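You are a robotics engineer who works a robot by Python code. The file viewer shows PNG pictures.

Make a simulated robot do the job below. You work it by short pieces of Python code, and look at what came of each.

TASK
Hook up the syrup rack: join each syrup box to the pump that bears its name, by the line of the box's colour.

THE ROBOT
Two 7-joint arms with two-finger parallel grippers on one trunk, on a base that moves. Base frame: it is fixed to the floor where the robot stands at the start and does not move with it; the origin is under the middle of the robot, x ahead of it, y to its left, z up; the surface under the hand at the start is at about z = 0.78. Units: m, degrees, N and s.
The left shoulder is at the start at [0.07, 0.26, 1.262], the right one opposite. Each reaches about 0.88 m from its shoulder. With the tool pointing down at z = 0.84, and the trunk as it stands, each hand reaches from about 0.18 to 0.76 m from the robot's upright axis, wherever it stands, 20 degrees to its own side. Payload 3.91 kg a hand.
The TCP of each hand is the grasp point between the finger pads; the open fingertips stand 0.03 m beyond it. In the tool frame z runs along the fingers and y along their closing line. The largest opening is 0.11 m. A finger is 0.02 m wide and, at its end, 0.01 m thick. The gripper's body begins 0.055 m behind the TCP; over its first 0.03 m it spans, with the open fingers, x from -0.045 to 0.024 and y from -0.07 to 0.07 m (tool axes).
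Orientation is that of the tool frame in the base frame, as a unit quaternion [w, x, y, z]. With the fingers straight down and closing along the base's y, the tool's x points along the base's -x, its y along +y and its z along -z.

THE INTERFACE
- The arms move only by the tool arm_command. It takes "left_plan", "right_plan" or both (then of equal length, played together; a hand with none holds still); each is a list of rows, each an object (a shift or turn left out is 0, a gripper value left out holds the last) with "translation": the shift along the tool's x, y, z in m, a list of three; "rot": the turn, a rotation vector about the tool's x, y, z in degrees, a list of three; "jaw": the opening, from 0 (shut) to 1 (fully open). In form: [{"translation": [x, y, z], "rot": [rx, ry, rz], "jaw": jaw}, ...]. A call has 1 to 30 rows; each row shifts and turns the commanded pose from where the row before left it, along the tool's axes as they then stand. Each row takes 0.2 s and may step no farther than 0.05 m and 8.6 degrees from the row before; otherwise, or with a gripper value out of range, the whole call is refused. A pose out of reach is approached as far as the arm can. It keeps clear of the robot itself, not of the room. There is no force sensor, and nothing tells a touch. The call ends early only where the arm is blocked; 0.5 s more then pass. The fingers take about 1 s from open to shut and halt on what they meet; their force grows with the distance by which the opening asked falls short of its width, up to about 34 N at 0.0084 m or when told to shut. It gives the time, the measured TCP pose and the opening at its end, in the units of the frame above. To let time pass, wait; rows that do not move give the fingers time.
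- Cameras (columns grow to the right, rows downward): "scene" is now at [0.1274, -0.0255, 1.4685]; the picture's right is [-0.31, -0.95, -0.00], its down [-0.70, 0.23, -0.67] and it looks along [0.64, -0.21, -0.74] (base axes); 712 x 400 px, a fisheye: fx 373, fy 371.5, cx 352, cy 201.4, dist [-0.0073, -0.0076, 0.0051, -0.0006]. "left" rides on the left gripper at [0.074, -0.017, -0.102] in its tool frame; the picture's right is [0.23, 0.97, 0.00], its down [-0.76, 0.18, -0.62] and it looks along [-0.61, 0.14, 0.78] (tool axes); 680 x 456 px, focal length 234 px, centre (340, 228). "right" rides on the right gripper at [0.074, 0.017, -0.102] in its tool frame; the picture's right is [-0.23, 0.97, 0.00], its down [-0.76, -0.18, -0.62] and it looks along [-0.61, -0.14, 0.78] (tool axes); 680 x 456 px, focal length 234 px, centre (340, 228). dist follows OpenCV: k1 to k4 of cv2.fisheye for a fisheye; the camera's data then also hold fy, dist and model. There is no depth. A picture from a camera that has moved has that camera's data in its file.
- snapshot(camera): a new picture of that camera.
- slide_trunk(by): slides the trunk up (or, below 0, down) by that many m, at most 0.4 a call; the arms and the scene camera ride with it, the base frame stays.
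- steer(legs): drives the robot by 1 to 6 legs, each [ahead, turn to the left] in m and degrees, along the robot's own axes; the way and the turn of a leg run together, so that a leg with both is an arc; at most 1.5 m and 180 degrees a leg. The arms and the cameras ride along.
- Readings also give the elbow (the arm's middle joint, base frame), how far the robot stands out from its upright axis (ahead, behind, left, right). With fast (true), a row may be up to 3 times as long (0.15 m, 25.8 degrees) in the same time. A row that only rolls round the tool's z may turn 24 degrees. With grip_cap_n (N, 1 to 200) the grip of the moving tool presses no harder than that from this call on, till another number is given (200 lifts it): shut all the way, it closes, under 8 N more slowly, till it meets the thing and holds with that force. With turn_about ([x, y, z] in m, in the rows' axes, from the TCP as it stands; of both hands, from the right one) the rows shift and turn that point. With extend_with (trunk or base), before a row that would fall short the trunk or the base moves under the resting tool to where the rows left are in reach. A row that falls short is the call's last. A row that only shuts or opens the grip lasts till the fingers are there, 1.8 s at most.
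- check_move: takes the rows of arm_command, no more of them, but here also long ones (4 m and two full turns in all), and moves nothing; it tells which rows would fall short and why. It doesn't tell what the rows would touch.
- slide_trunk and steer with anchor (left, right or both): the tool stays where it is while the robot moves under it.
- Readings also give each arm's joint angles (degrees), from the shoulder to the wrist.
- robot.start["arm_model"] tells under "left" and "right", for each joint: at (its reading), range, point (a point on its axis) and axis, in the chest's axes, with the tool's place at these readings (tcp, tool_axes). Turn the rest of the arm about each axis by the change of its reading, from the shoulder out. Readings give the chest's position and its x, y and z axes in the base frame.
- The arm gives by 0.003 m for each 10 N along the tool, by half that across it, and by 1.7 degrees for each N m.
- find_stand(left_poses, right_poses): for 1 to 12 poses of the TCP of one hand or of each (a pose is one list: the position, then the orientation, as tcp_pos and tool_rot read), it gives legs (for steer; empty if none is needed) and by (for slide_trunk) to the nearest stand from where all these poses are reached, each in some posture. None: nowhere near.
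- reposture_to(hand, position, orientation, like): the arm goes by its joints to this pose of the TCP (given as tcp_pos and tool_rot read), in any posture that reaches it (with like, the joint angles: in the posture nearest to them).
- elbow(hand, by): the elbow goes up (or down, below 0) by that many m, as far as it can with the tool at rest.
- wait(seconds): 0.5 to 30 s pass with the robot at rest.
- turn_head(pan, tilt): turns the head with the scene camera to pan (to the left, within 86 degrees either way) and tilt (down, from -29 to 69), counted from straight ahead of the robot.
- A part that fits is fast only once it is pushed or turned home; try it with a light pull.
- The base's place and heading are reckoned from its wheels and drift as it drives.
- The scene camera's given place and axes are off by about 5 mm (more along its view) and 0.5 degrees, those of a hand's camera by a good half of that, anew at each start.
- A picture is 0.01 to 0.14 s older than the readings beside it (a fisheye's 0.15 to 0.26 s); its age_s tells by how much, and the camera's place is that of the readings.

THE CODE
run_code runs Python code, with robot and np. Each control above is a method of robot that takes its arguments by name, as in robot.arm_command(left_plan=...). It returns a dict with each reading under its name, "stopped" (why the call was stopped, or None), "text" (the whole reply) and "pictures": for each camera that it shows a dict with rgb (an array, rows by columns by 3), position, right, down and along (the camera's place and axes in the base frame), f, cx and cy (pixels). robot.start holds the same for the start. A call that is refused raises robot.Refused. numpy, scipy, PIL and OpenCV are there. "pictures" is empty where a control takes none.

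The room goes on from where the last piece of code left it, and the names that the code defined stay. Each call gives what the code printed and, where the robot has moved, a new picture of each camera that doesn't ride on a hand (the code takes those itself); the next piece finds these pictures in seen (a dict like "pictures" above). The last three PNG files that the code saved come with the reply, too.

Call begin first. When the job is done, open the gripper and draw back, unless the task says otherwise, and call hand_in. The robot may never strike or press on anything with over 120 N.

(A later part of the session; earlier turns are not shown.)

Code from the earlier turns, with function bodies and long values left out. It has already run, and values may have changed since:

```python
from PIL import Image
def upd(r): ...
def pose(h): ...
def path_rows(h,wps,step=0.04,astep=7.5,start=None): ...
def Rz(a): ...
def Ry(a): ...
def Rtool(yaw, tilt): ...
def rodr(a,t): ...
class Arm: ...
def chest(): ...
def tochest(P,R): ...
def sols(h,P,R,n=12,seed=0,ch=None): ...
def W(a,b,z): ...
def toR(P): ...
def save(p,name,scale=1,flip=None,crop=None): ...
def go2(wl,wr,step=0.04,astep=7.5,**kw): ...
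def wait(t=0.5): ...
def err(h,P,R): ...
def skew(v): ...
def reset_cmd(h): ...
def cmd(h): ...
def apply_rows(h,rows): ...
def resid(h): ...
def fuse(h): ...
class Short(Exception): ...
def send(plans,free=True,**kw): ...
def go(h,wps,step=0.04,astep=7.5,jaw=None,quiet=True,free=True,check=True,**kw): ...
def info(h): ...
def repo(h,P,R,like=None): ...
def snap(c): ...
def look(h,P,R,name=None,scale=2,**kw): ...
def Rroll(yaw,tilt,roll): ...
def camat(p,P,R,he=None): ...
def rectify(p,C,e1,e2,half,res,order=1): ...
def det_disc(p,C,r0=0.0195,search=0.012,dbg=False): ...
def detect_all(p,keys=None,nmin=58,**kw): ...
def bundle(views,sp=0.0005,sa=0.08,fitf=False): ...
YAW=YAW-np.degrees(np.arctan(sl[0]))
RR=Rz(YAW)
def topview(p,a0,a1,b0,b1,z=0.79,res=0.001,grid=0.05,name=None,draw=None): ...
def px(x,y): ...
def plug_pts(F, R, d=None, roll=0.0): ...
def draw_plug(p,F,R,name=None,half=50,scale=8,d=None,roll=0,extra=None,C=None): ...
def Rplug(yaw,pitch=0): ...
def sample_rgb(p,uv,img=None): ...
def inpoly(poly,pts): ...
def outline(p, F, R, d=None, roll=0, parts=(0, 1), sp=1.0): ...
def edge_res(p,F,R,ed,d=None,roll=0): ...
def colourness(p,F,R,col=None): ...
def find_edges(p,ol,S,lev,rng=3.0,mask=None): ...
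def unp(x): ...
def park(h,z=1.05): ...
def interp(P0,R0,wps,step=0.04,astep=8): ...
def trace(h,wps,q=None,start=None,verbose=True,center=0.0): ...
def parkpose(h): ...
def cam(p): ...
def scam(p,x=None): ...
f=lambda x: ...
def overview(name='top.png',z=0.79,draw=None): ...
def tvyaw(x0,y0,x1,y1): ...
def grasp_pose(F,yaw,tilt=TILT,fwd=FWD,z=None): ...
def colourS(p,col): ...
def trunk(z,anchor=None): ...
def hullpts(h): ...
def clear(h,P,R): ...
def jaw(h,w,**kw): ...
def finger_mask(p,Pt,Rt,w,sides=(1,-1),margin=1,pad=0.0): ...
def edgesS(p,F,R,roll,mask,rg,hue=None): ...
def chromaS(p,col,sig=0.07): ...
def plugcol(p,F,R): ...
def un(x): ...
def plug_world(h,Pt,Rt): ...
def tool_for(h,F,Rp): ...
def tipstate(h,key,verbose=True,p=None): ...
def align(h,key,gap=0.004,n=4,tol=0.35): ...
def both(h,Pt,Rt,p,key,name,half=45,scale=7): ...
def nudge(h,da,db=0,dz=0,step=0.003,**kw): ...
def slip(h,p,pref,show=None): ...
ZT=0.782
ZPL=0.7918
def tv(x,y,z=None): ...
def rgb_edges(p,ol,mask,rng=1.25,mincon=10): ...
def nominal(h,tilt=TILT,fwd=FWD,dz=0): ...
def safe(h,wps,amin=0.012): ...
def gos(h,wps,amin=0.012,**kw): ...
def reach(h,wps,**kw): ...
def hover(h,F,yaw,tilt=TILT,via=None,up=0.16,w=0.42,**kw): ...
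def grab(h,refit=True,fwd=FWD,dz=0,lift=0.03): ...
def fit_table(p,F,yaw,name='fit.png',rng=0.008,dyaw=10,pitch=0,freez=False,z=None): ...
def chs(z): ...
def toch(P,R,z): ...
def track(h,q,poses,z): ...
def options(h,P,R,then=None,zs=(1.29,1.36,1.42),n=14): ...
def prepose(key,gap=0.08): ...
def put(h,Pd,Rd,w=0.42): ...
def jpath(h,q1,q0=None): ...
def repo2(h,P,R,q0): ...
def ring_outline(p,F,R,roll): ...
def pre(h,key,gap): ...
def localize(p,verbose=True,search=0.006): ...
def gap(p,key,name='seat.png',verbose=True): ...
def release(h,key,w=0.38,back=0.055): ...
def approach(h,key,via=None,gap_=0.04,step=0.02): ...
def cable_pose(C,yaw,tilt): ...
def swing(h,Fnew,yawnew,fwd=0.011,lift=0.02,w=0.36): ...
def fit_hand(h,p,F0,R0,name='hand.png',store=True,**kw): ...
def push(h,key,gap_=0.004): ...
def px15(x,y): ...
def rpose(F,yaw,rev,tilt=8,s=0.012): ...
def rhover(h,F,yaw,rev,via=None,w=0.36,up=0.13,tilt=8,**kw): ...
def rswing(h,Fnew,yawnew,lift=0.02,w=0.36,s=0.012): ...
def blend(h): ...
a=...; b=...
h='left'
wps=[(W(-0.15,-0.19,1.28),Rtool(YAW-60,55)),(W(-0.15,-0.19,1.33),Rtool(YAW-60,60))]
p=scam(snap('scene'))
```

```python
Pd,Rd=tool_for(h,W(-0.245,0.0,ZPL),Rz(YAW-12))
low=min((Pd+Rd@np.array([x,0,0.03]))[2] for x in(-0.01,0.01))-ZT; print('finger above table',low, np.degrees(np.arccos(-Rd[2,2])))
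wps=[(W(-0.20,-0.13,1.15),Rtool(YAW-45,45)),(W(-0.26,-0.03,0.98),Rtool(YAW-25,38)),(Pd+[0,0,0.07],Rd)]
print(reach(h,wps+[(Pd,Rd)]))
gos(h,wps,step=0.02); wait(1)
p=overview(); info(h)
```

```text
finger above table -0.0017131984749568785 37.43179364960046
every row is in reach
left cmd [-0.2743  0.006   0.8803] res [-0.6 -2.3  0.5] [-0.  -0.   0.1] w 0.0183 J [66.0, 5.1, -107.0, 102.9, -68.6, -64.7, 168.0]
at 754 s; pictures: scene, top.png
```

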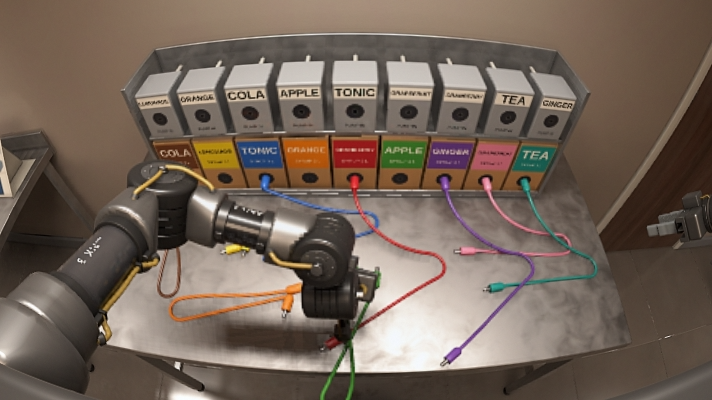

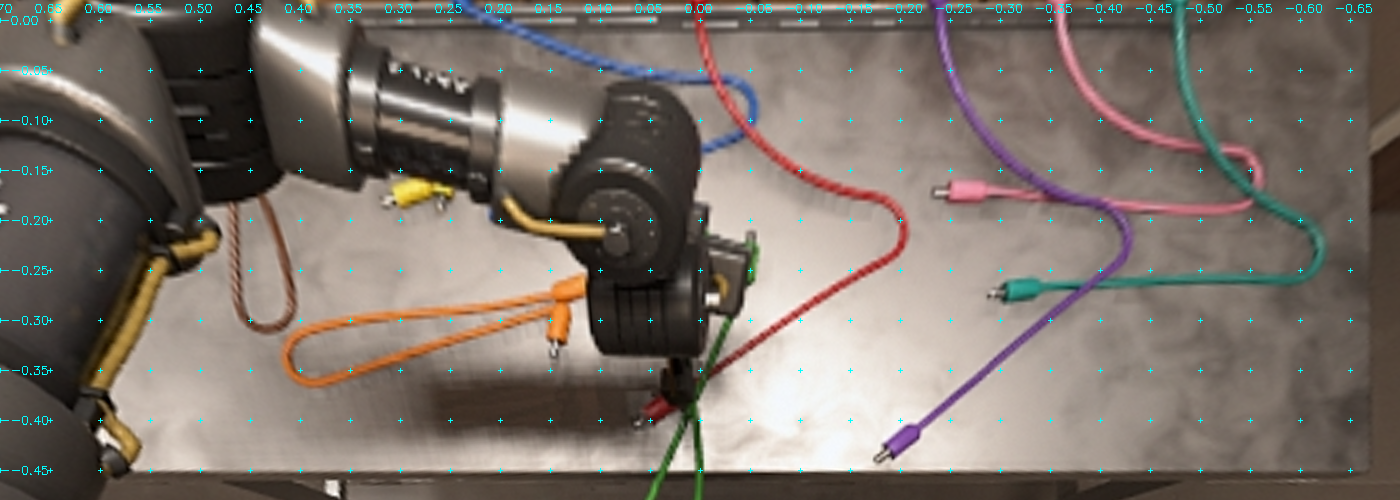

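```python
save(snap(h),'v.png',1.5,True); save(snap('right'),'r.png',1.5,True); save(p,'s.png',1.8)
```

```text
at 754 s; pictures: v.png, r.png, s.png
```

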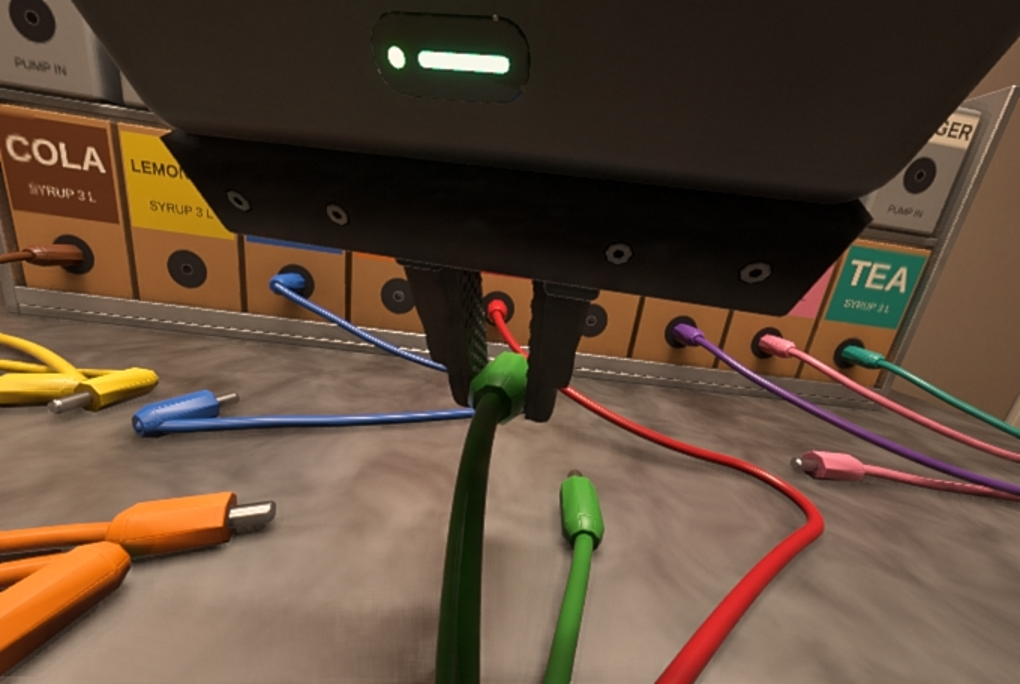

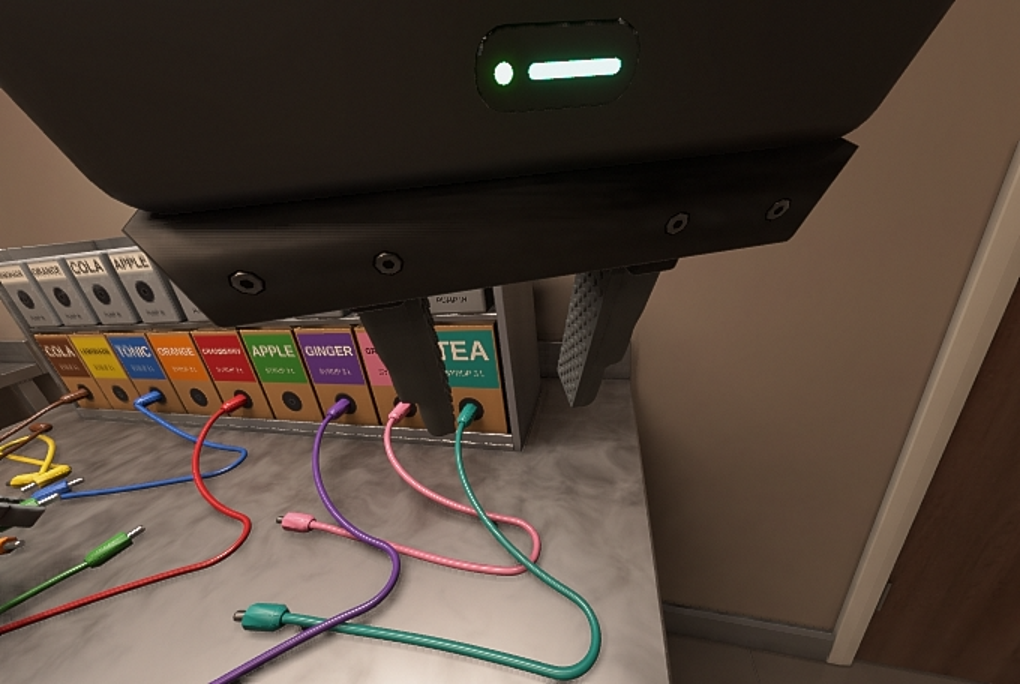

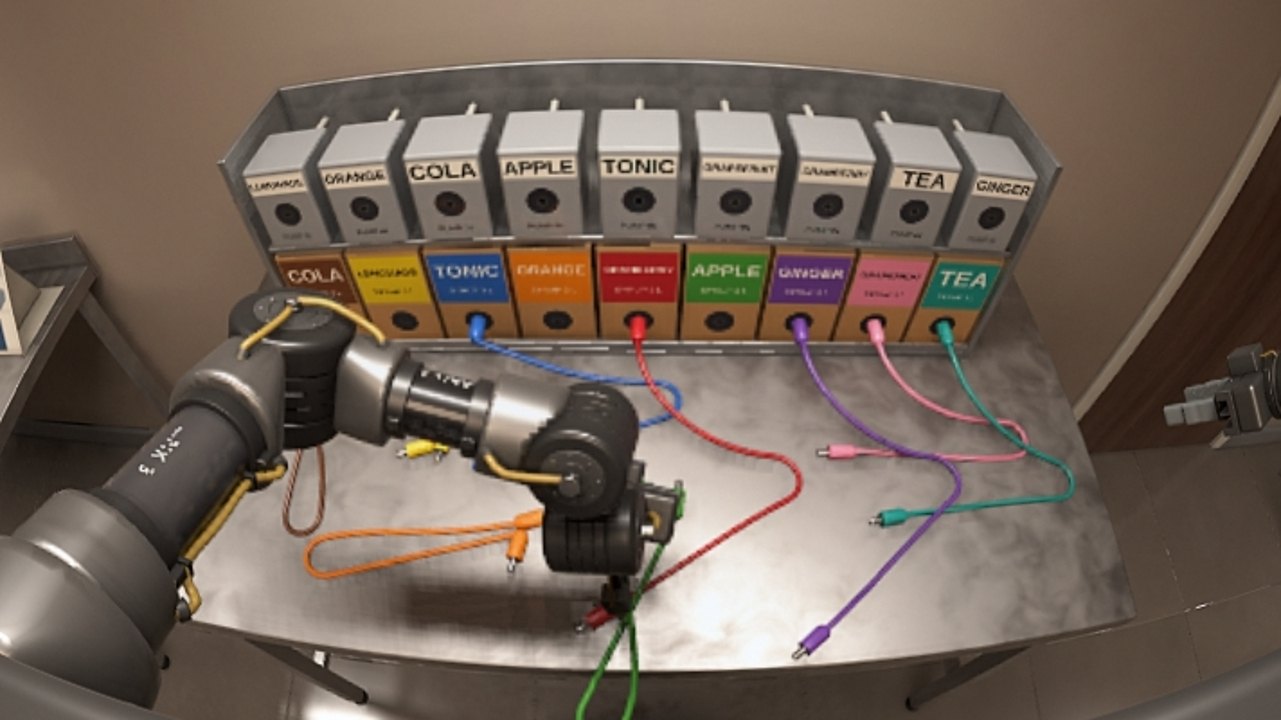

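```python
Pd,Rd=tool_for(h,W(-0.215,0.04,ZPL),Rz(YAW-15))
put(h,Pd+[0,0,0.0025],Rd)
gos(h,[(W(-0.25,0.10,1.0),Rtool(YAW-35,30)),(W(-0.28,0.4,1.06),Rtool(YAW-35,30)),parkpose(h)]); wait(); p=overview(); info(h)
```

```text
left cmd [-0.3007  0.5996  1.0803] res [-1.1 -0.9  0.7] [-0.1  0.1 -0.1] w 0.0462 J [87.4, 92.5, -89.9, 98.2, -59.1, 9.8, 72.4]
at 764 s; pictures: scene, v.png, top.png
```

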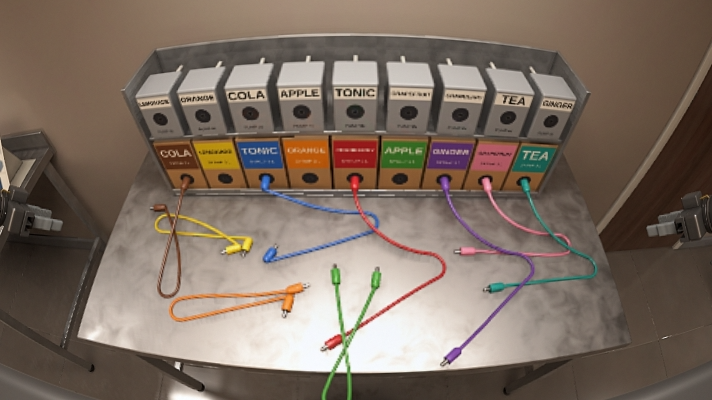

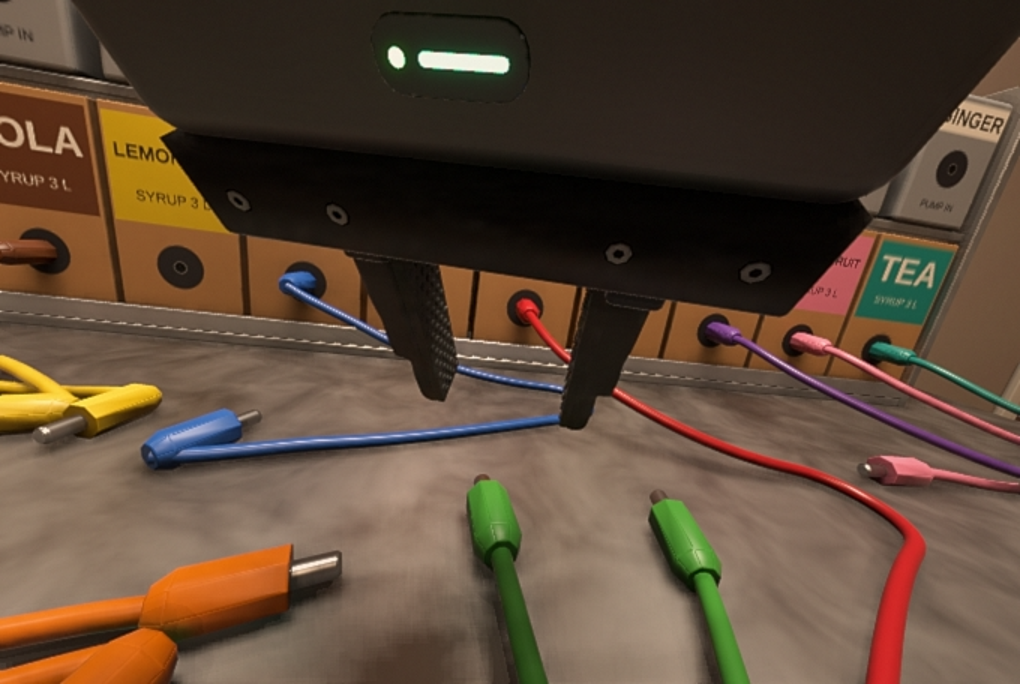

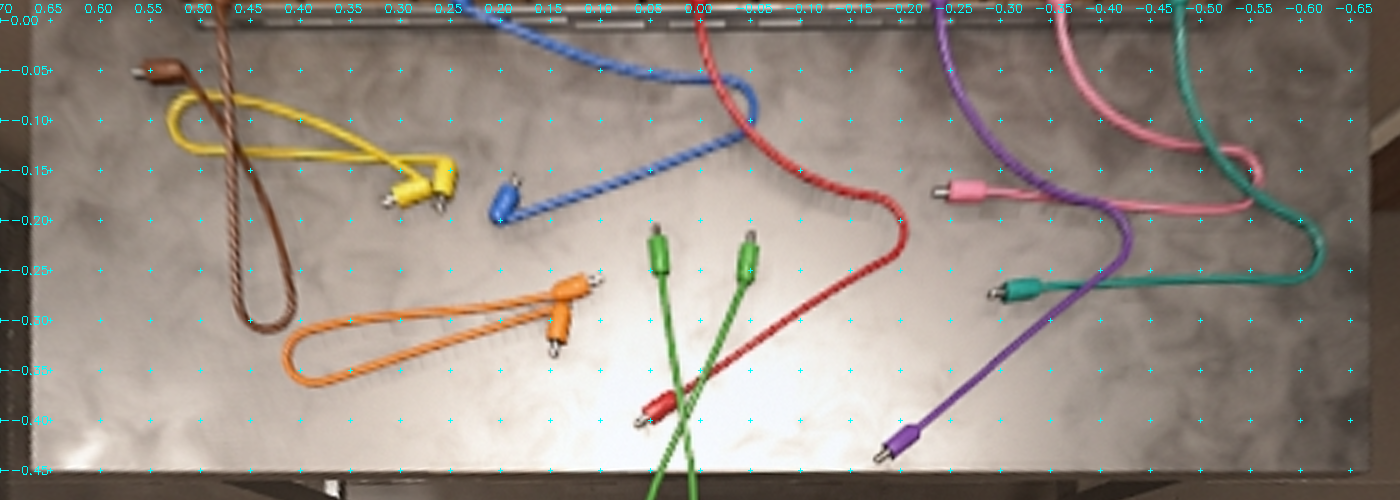

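```python
h='right'
F=tv(751,243); print(toR(F))
Pg,Rg=grasp_pose(F,YAW-4)
hover(h,F,YAW-4,via=[(W(-0.25,-0.35,1.0),Rtool(YAW+40,20)),(Pg+[0,0,0.14],Rtool(YAW+35,20))],up=0)
```

```text
[-0.223  -0.051   0.7918]
right hand would fall short: row 21 (row 21: joint 5, 7 at its end (1 is at the shoulder); short by 0.011 m and 6.0 degrees; another posture of the arm reaches the last pose; with extend_with the robot looks for a place from which the rows are in reach)
Traceback (most recent call last):
  File "code125", line 4, in <module>
    hover(h,F,YAW-4,via=[(W(-0.25,-0.35,1.0),Rtool(YAW+40,20)),(Pg+[0,0,0.14],Rtool(YAW+35,20))],up=0)
    ~~~~~^^^^^^^^^^^^^^^^^^^^^^^^^^^^^^^^^^^^^^^^^^^^^^^^^^^^^^^^^^^^^^^^^^^^^^^^^^^^^^^^^^^^^^^^^^^^^
  File "code39", line 11, in hover
    gos(h,(via or [])+([(Pg+[0,0,up],Rg)] if up else [])+[(Pg+[0,0,0.045],Rg)],jaw=w); wait(); info(h)
    ~~~^^^^^^^^^^^^^^^^^^^^^^^^^^^^^^^^^^^^^^^^^^^^^^^^^^^^^^^^^^^^^^^^^^^^^^^^^^^^^^
  File "code39", line 5, in gos
    def gos(h,wps,amin=0.012,**kw): safe(h,wps,amin); return go(h,wps,**kw)
                                                             ~~^^^^^^^^^^^^
  File "code12", line 40, in go
    if 'would fall short' in t: print(t); raise Short()
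                                          ^^^^^^^^^^^^^
Short
at 764 s; pictures: scene
```

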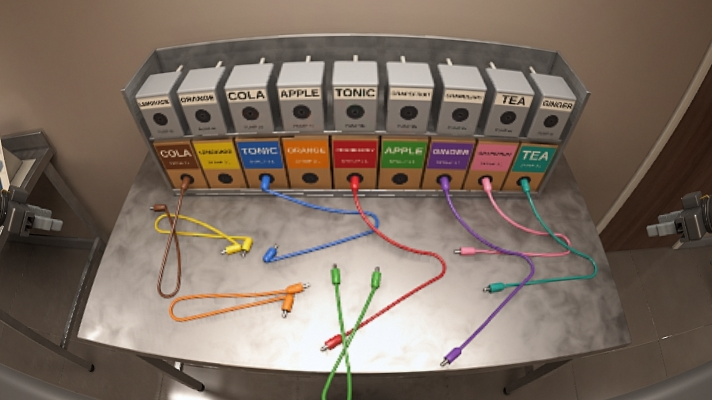

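```python
gos(h,[(W(-0.25,-0.35,1.0),Rtool(YAW+40,20)),(Pg+[0,0,0.17],Rtool(YAW+35,20))]); wait(); info(h)
repo2(h,Pg+[0,0,0.15],Rtool(YAW+10,28),[27,15,-60,94,-27,-79,87]); info(h)
hover(h,F,YAW-4,up=0)
```

```text
right cmd [-0.251  -0.0488  0.9843] res [-0.9  1.5  0.2] [-0.1  0.1  0.1] w 0.0463 J [82.5, 15.0, -98.3, 110.4, -72.2, -27.4, 147.5]
goal [  19.    3.  -42.  115.    1. -104.   33.] e 0.0001 clear [0.189 0.152]
right [0.6041, -0.1608, 0.964] [18.8, 3.3, -41.1, 115.0, 1.1, -103.4, 31.8] [0.3166, -0.3433, 0.9753]
right cmd [-0.2514 -0.0494  0.964 ] res [0. 0. 0.] [0. 0. 0.] w 0.0463 J [18.8, 3.3, -41.1, 115.0, 1.1, -103.4, 31.8]
right cmd [-0.2509 -0.0492  0.8611] res [-0.6 -0.9 -0.7] [-0.1 -0.1  0. ] w 0.0463 J [25.3, 12.4, -63.4, 101.0, 4.6, -90.2, 63.6]
plug [-0.2286 -0.0492  0.7918] yaw -8.6 pitch -1.2 roll -1 moved [-5.6  1.8 -0. ] res 0.30 n 121
at 773 s; pictures: scene, v.png, fit.png
```

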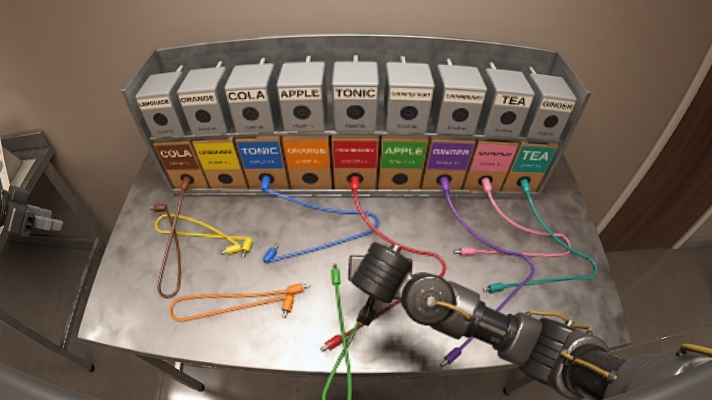

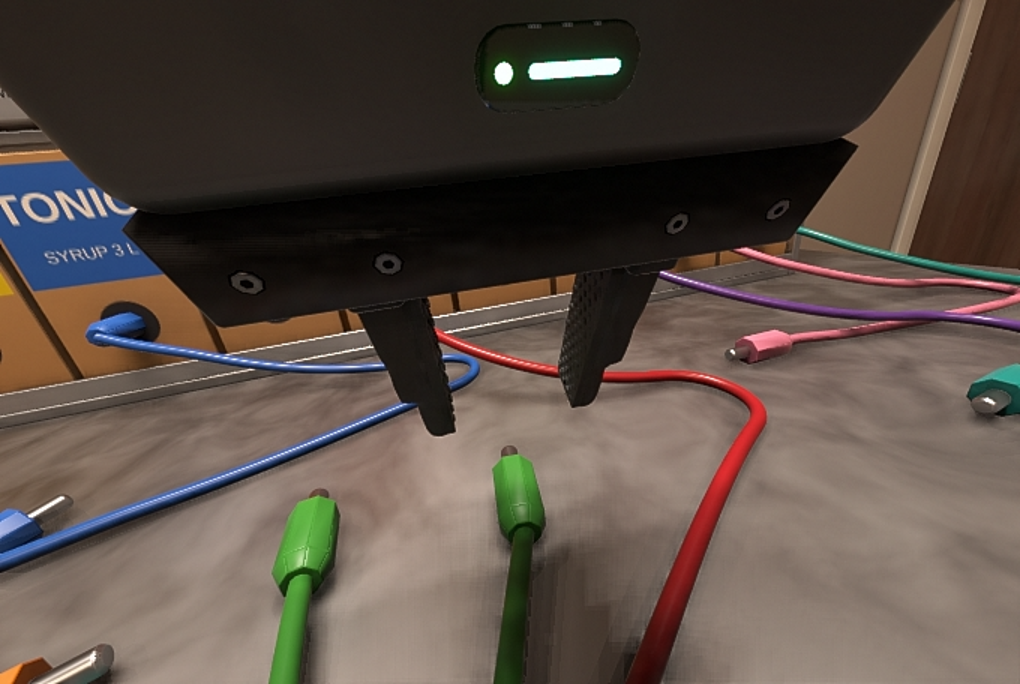

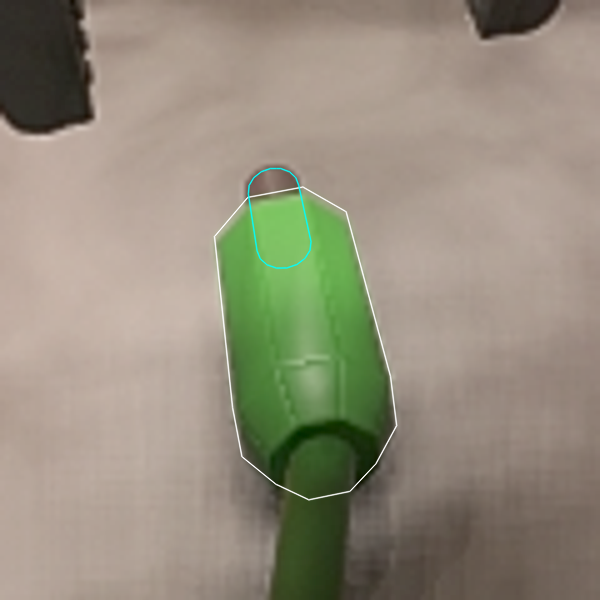

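```python
p=grab(h)
P,R=cmd(h)
approach(h,'B6',via=[(P+[0,0,0.05],R)])
```

```text
plug [-0.2274 -0.0498  0.7918] yaw -8.3 pitch 0.1 roll 7 moved [ 1.2 -0.6 -0. ] res 0.33 n 116
right cmd [-0.2547 -0.0456  0.8149] res [ 1.1  0.6 -0.4] [-0.2 -0.  -0. ] w 0.0463 J [26.8, 11.5, -70.4, 92.5, 8.0, -85.1, 70.7]
width 0.0182
inhand init [0. 0.] final [-1.   0.1 -0.4  0.2 -2.1  0.8] tip [-1.   0.2 -0.9] n 71 40 res 0.46
right cmd [-0.0827 -0.1108  0.8738] res [-0.5  0.2  0.5] [ 0.1 -0.  -0.1] w 0.0182 J [30.0, 2.7, -30.7, 76.2, -6.1, -74.5, 37.6]
{'c': 0.51, 'du': -0.25, 'dv': 0.25, 'mm': -0.1}
inhand init [-0.5 -1.5] final [ 0.  -0.2 -0.4 -0.  -1.2  1.3] tip [ 0.  -0.2 -0.8] n 68 39 res 0.67
B6 tip mm [-40.3  -0.1  -0.3] yaw -0.2 pitch -0.2 true-cmd [-0.2 -0.  -0.1] read-cmd [-0.5  0.2  0.5] ['B4', 'B5', 'B7', 'B8', 'B9'] w 0.0182
inhand init [0. 0.] final [-1.   0.1 -0.4  0.2 -2.1  0.8] tip [-1.   0.2 -0.9] n 71 40 res 0.46
every row is in reach
at 782 s; pictures: scene, v.png, hand.png
```

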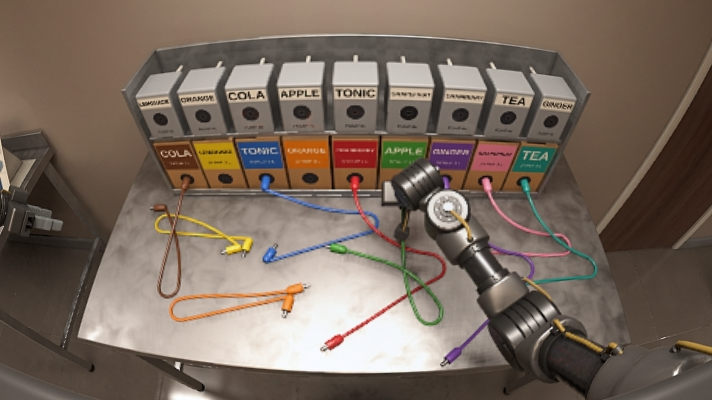

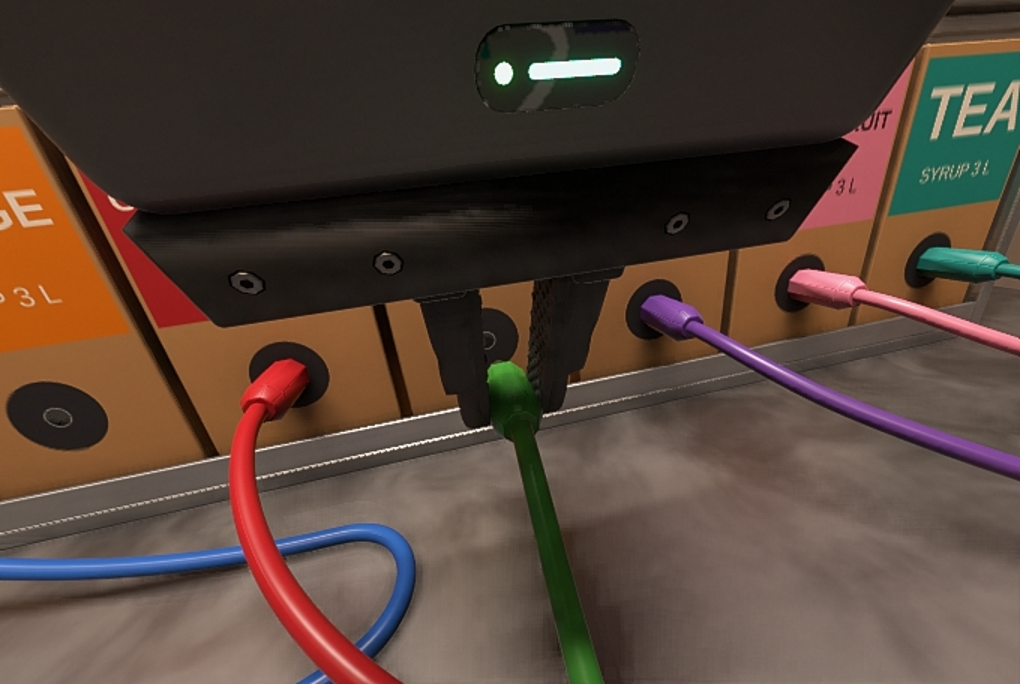

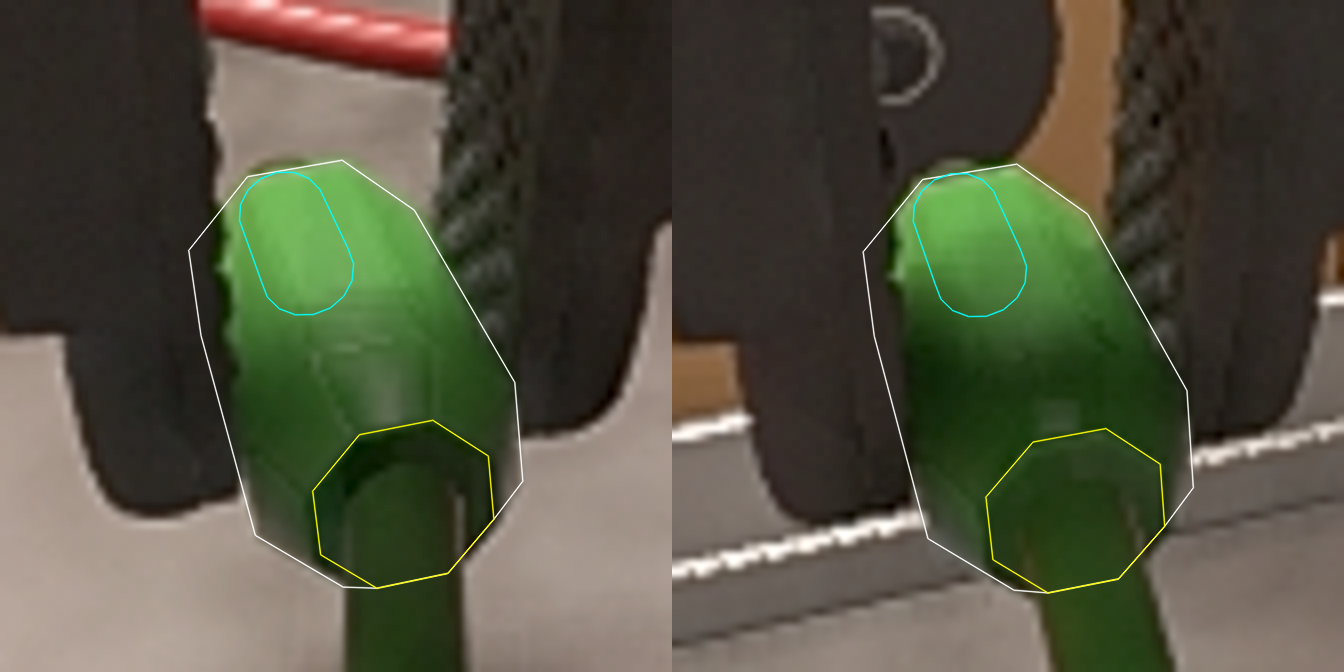

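```python
blend(h); ok=push(h,'B6'); print(ok)
if ok:
    p=release(h,'B6'); save(p,'v.png',1.5,True)
```

```text
inhand init [0. 0.] final [-1.   0.1 -0.4  0.2 -2.1  0.8] tip [-1.   0.2 -0.9] n 71 40 res 0.46
inhand init [-0.5 -1.5] final [ 0.  -0.2 -0.4 -0.  -1.2  1.3] tip [ 0.  -0.2 -0.8] n 68 39 res 0.67
B6 tip mm [-4.9  0.1 -0.1] yaw 0.2 pitch 0.0 true-cmd [-0.6 -0.2 -0.4] read-cmd [-1.6  0.   0.7] ['B5', 'B7', 'B8'] w 0.0182
   cmd 4.5 tip [ 4.2  0.4 -0. ] lag 0.3 read 1.3 slip 0.2 0.71 ['B5', 'B7', 'B8']
   cmd 12.0 tip [ 9.9  0.3 -0. ] lag 2.1 read 2.7 slip 0.1 0.85 ['B5', 'B7', 'B8']
   cmd 20.5 tip [15.3  0.3 -0.1] lag 5.2 read 6.4 slip 0.2 0.69 ['B5', 'B7', 'B8']
   cmd 22.2 tip [15.3  0.3 -0. ] lag 6.9 read 8.1 slip 0.3 0.76 ['B5', 'B7', 'B8']
   cmd 13.1 tip [15.2  0.3 -0.1] lag -2.1 read -0.5 slip 0.2 0.69 ['B5', 'B7', 'B8']
HOME at 15.3; after light pull 15.2
True
B6 gap -0.9 mm [ 0.  -0.  -0.2 -0.2 -3.4] n 122 ['B4', 'B5', 'B6', 'B7', 'B8', 'B9']
at 795 s; pictures: scene, seat.png, v.png
```

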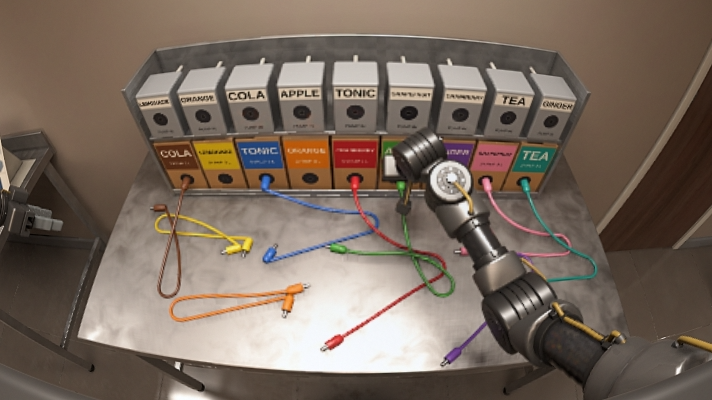

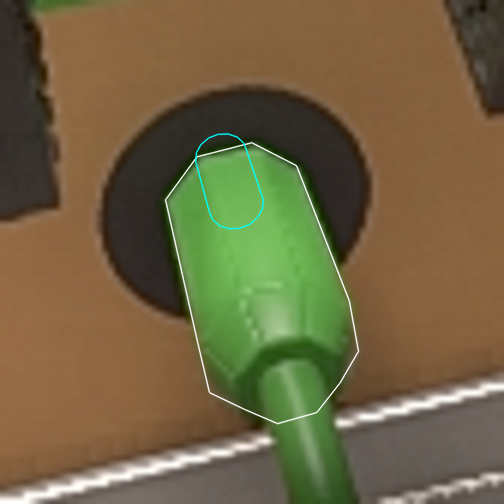

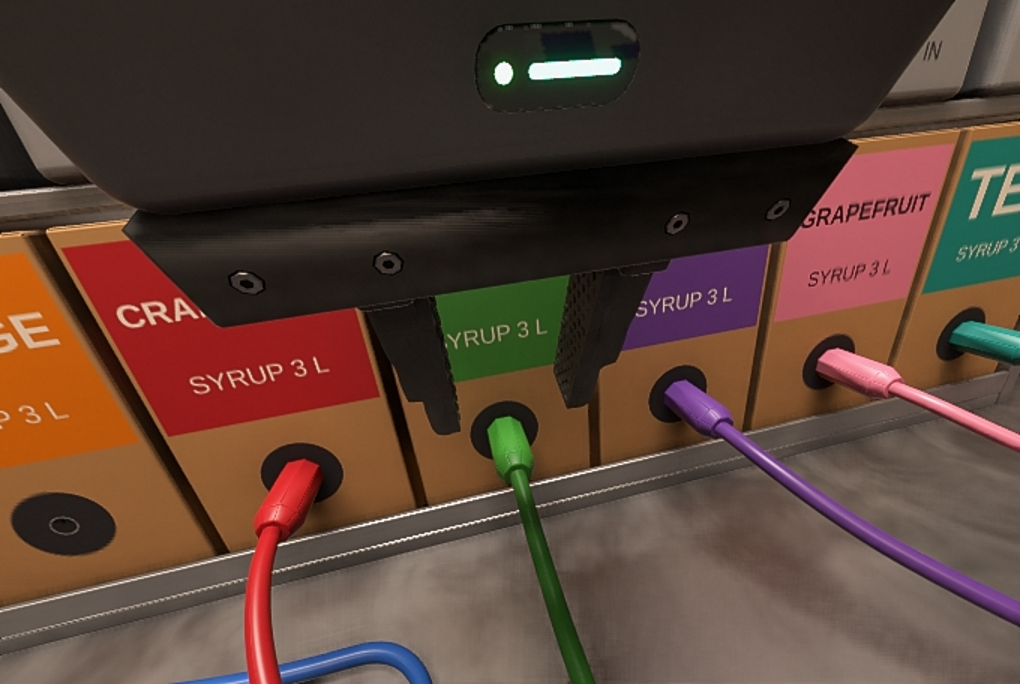

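```python
gos(h,[(W(-0.2,-0.15,1.02),Rtool(YAW+10,30)),parkpose(h)]); wait(); info(h)
p=overview()
h='left'
gos(h,[(W(-0.20,0.29,0.98),Rtool(YAW-20,8)),(W(-0.19,0.28,0.92),Rtool(YAW-20,5))],jaw=1.0); wait(); info(h)
p=snap(h); save(p,'v.png',1.5,True); topview(cam(p),-0.30,-0.05,0.12,0.46,res=0.0004,grid=0.02,name='tl.png',z=0.792);
```

```text
right cmd [-0.3001 -0.6002  1.0796] res [ 0.2  0.  -0.2] [-0.2 -0.   0.1] w 0.0421 J [84.2, 94.9, -87.5, 101.9, -57.8, 8.3, 74.7]
left cmd [-0.1898  0.2805  0.9188] res [ 1.1  0.8 -0.9] [ 0.1 -0.1  0.1] w 0.1098 J [79.6, 36.5, -101.5, 89.1, -67.7, -10.8, 121.0]
at 805 s; pictures: scene, top.png, v.png, tl.png
```

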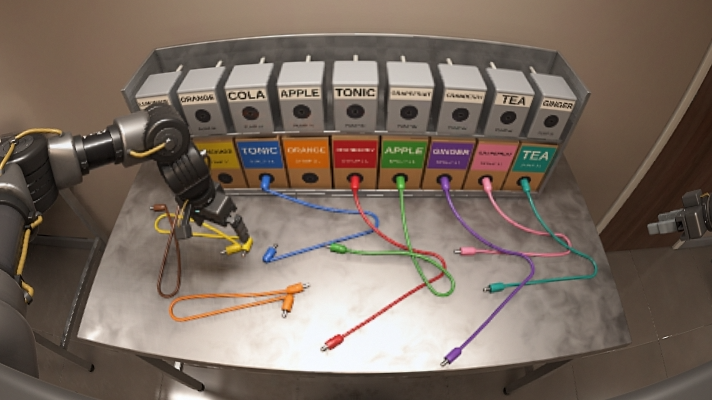

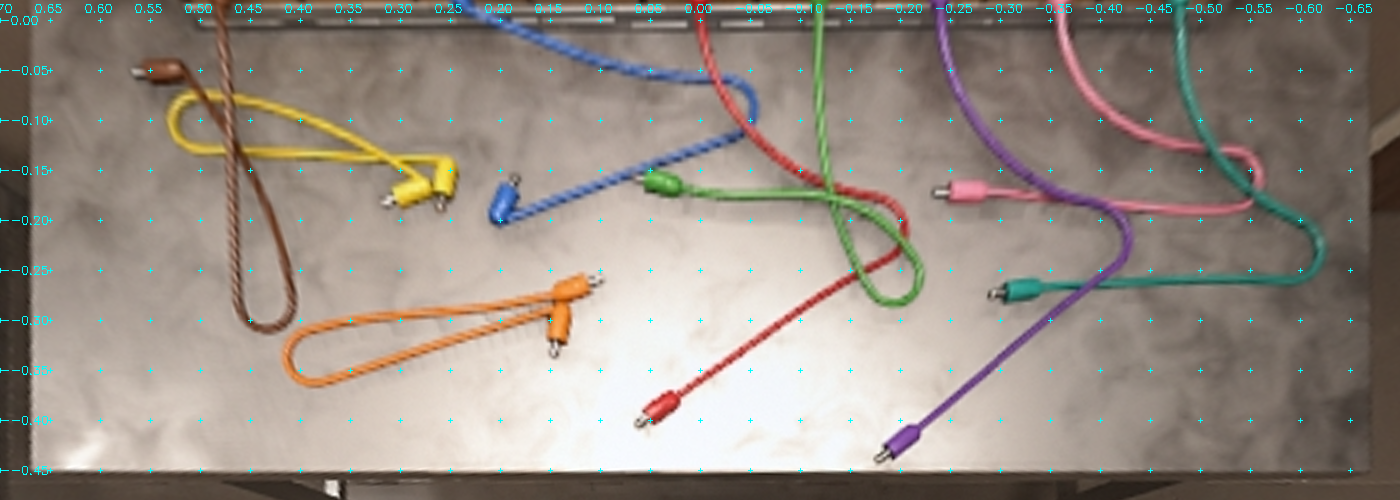

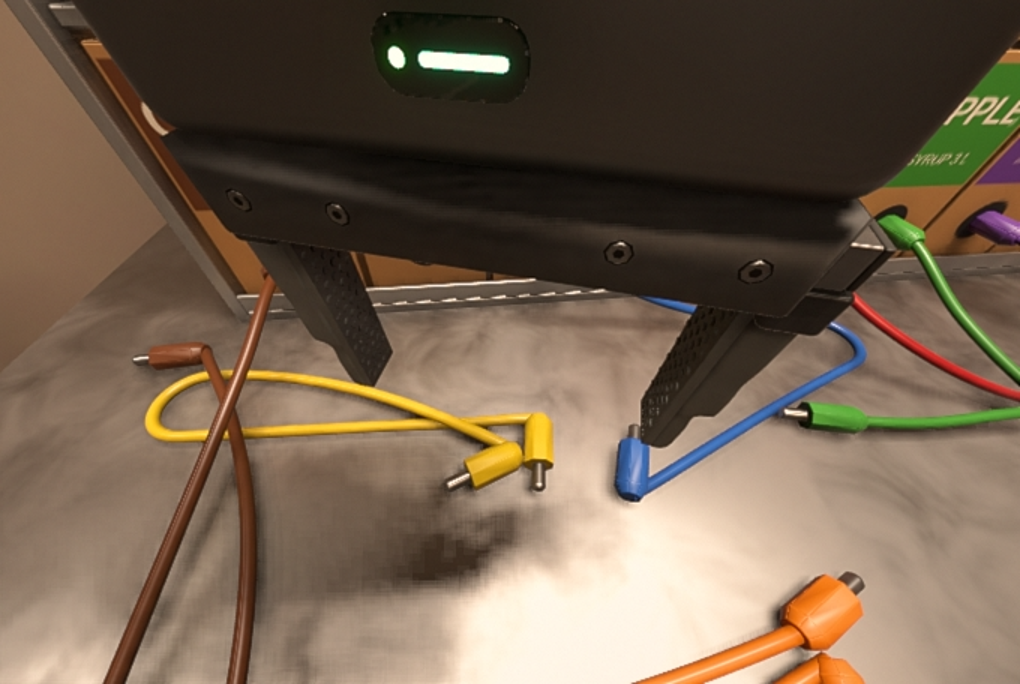

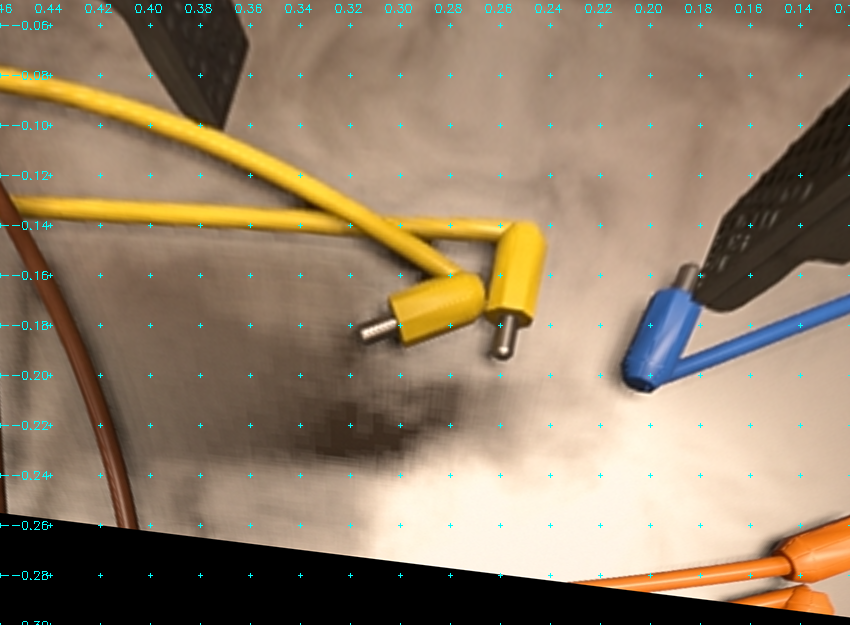

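```python
C=W(-0.100,0.380,0.79); Pc,Rc=cable_pose(C,YAW-115,8)
gos(h,[(Pc+[0,0,0.12],Rtool(YAW-70,8)),(Pc+[0,0,0.08],Rc),(Pc+[0,0,0.035],Rc)],jaw=0.22); wait(); info(h)
p2=snap(h); save(p2,'v.png',1.5,True)
a=topview(cam(p),-0.20,-0.05,0.26,0.46,res=0.0004,grid=0.02,z=0.787); b=topview(cam(p2),-0.20,-0.05,0.26,0.46,res=0.0004,grid=0.02,z=0.787)
Image.fromarray(np.hstack([a,b])).save('tl.png')
```

```text
too close [-0.099  0.383  0.895] (np.float64(0.011486201514601722), np.float64(0.16316767002575217))
Traceback (most recent call last):
  File "code130", line 2, in <module>
    gos(h,[(Pc+[0,0,0.12],Rtool(YAW-70,8)),(Pc+[0,0,0.08],Rc),(Pc+[0,0,0.035],Rc)],jaw=0.22); wait(); info(h)
    ~~~^^^^^^^^^^^^^^^^^^^^^^^^^^^^^^^^^^^^^^^^^^^^^^^^^^^^^^^^^^^^^^^^^^^^^^^^^^^^^^^^^^^^^
  File "code39", line 5, in gos
    def gos(h,wps,amin=0.012,**kw): safe(h,wps,amin); return go(h,wps,**kw)
                                    ~~~~^^^^^^^^^^^^
  File "code39", line 4, in safe
    if c[0]<amin or c[1]<0.02: print('too close',np.round(toR(P),3),c); raise Short()
                                                                        ^^^^^^^^^^^^^
Short
at 805 s; pictures: none, as the robot has not moved
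```

```python
C=W(-0.102,0.376,0.79); Pc,Rc=cable_pose(C,YAW-103,3)
print(clear(h,Pc,Rc),clear(h,Pc+[0,0,0.08],Rc))
gos(h,[(Pc+[0,0,0.12],Rtool(YAW-70,8)),(Pc+[0,0,0.08],Rc),(Pc+[0,0,0.035],Rc)],jaw=0.22); wait(); info(h)
p2=snap(h); save(p2,'v.png',1.5,True)
a=topview(cam(p),-0.20,-0.05,0.26,0.46,res=0.0004,grid=0.02,z=0.787); b=topview(cam(p2),-0.20,-0.05,0.26,0.46,res=0.0004,grid=0.02,z=0.787)
Image.fromarray(np.hstack([a,b])).save('tl.png')
```

```text
(np.float64(0.02086629339179071), np.float64(0.08544146324176571)) (np.float64(0.02086629339179071), np.float64(0.16544146324176567))
left cmd [-0.1013  0.3773  0.8491] res [1.5 0.  0.7] [-0.   0.2  0.3] w 0.024 J [77.4, 19.9, -129.9, 35.7, -50.4, 28.7, 16.3]
at 809 s; pictures: scene, v.png, tl.png
```

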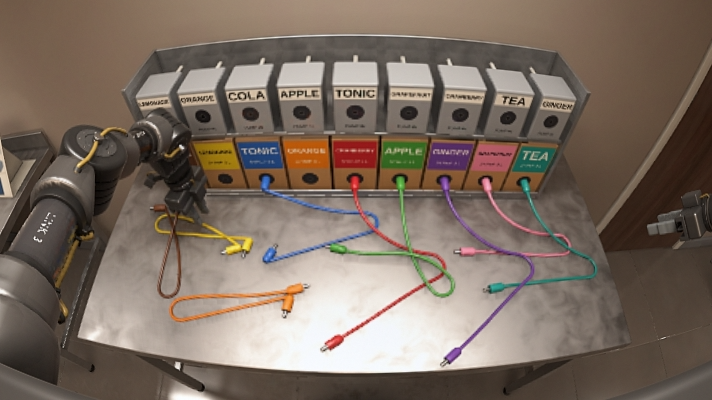

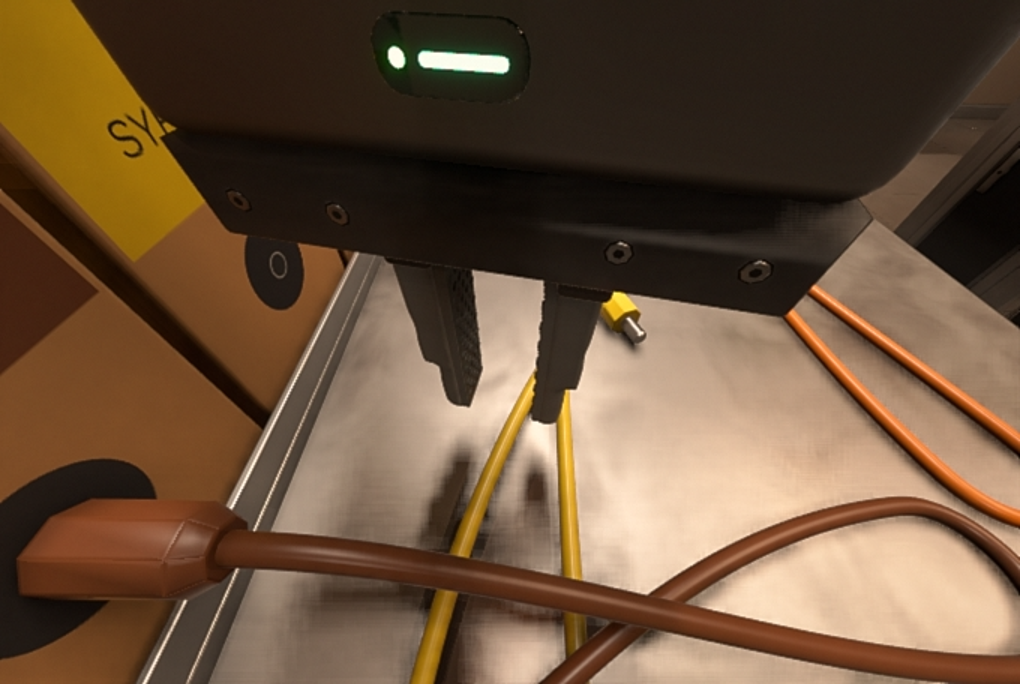

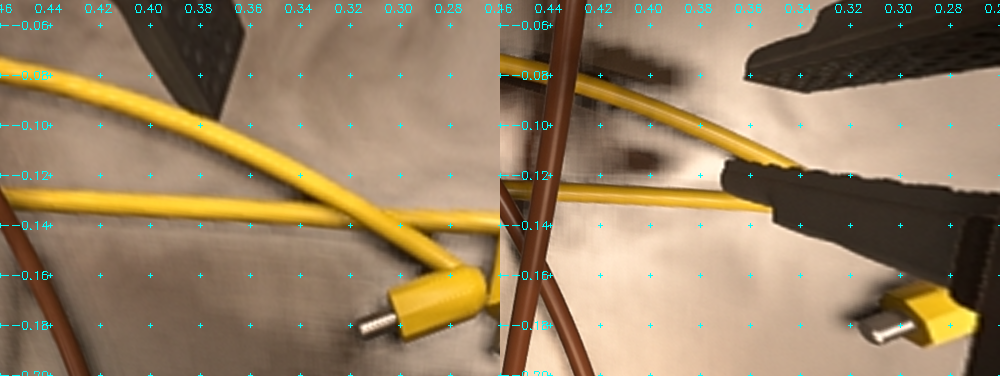

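```python
C=W(-0.099,0.378,0.79); Pc,Rc=cable_pose(C,YAW-103,3)
gos(h,[(Pc+[0,0,0.02],Rc),(Pc,Rc)],step=0.008); wait(); print('width',jaw(h,0))
gos(h,[(Pc+RR@[-0.01,0,0.035],Rc),(Pc+RR@[-0.09,-0.03,0.07],Rc)],step=0.012); wait()
p=overview(); save(snap(h),'v.png',1.5,True)
```

```text
width 0.0063
at 815 s; pictures: scene, top.png, v.png
```

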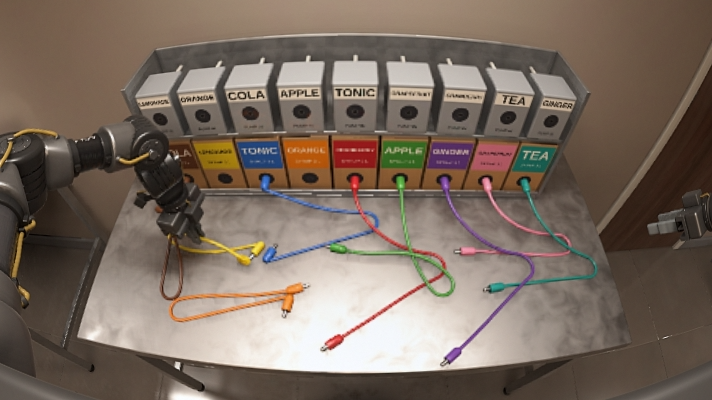

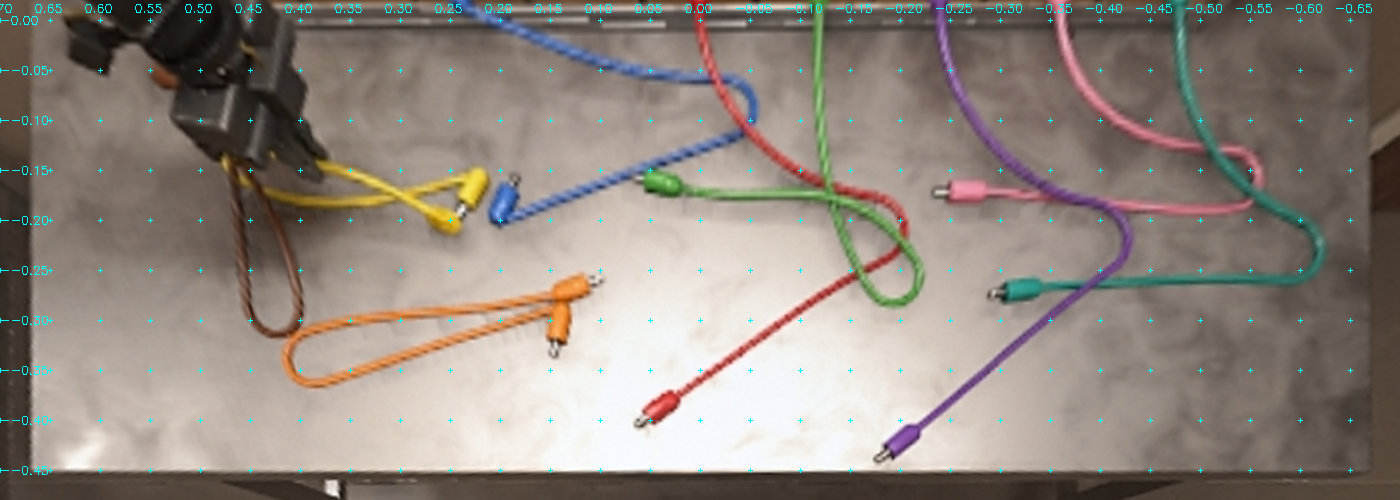

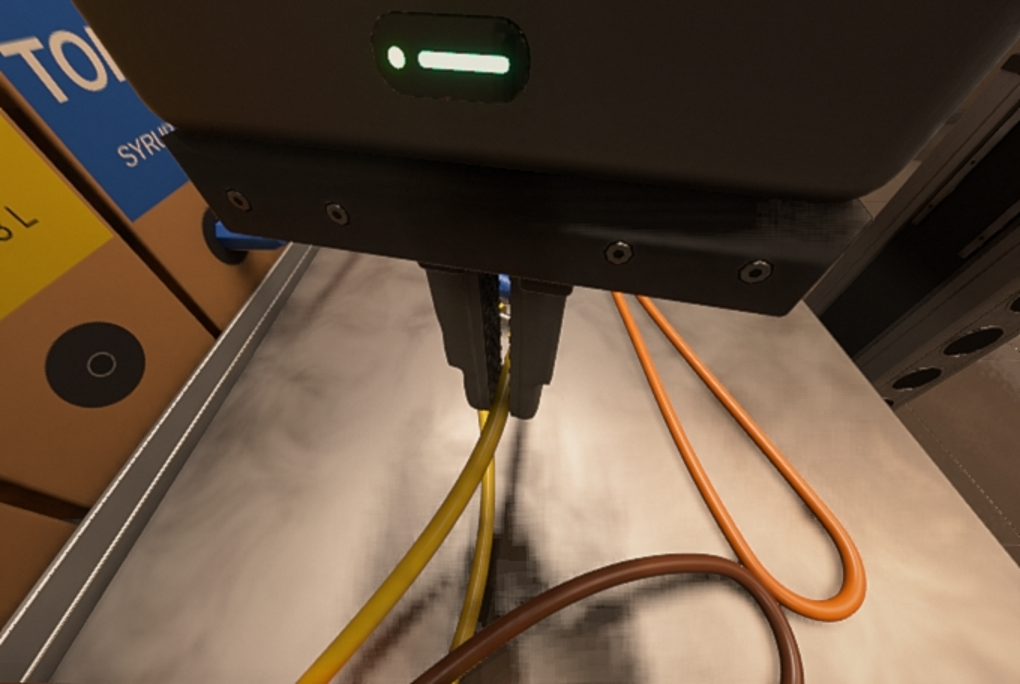

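```python
R2=Rtool(YAW-113,3)
def cp(a,b,dz): 
    P,_=cable_pose(W(a,b,0.79),YAW-113,3); return P+[0,0,dz],R2
gos(h,[cp(-0.19,0.345,0.075),cp(-0.18,0.365,0.04),cp(-0.168,0.392,0.012),cp(-0.166,0.396,0.008)],step=0.008); wait()
jaw(h,0.22); gos(h,[cp(-0.166,0.396,0.06),(W(-0.24,0.33,0.93),Rtool(YAW-60,5))],step=0.02); jaw(h,1.0); wait()
p=snap(h); save(p,'v.png',1.5,True); topview(cam(p),-0.33,-0.05,0.12,0.50,res=0.0004,grid=0.02,name='tl.png',z=0.792);
```

```text
at 824 s; pictures: scene, v.png, tl.png
```

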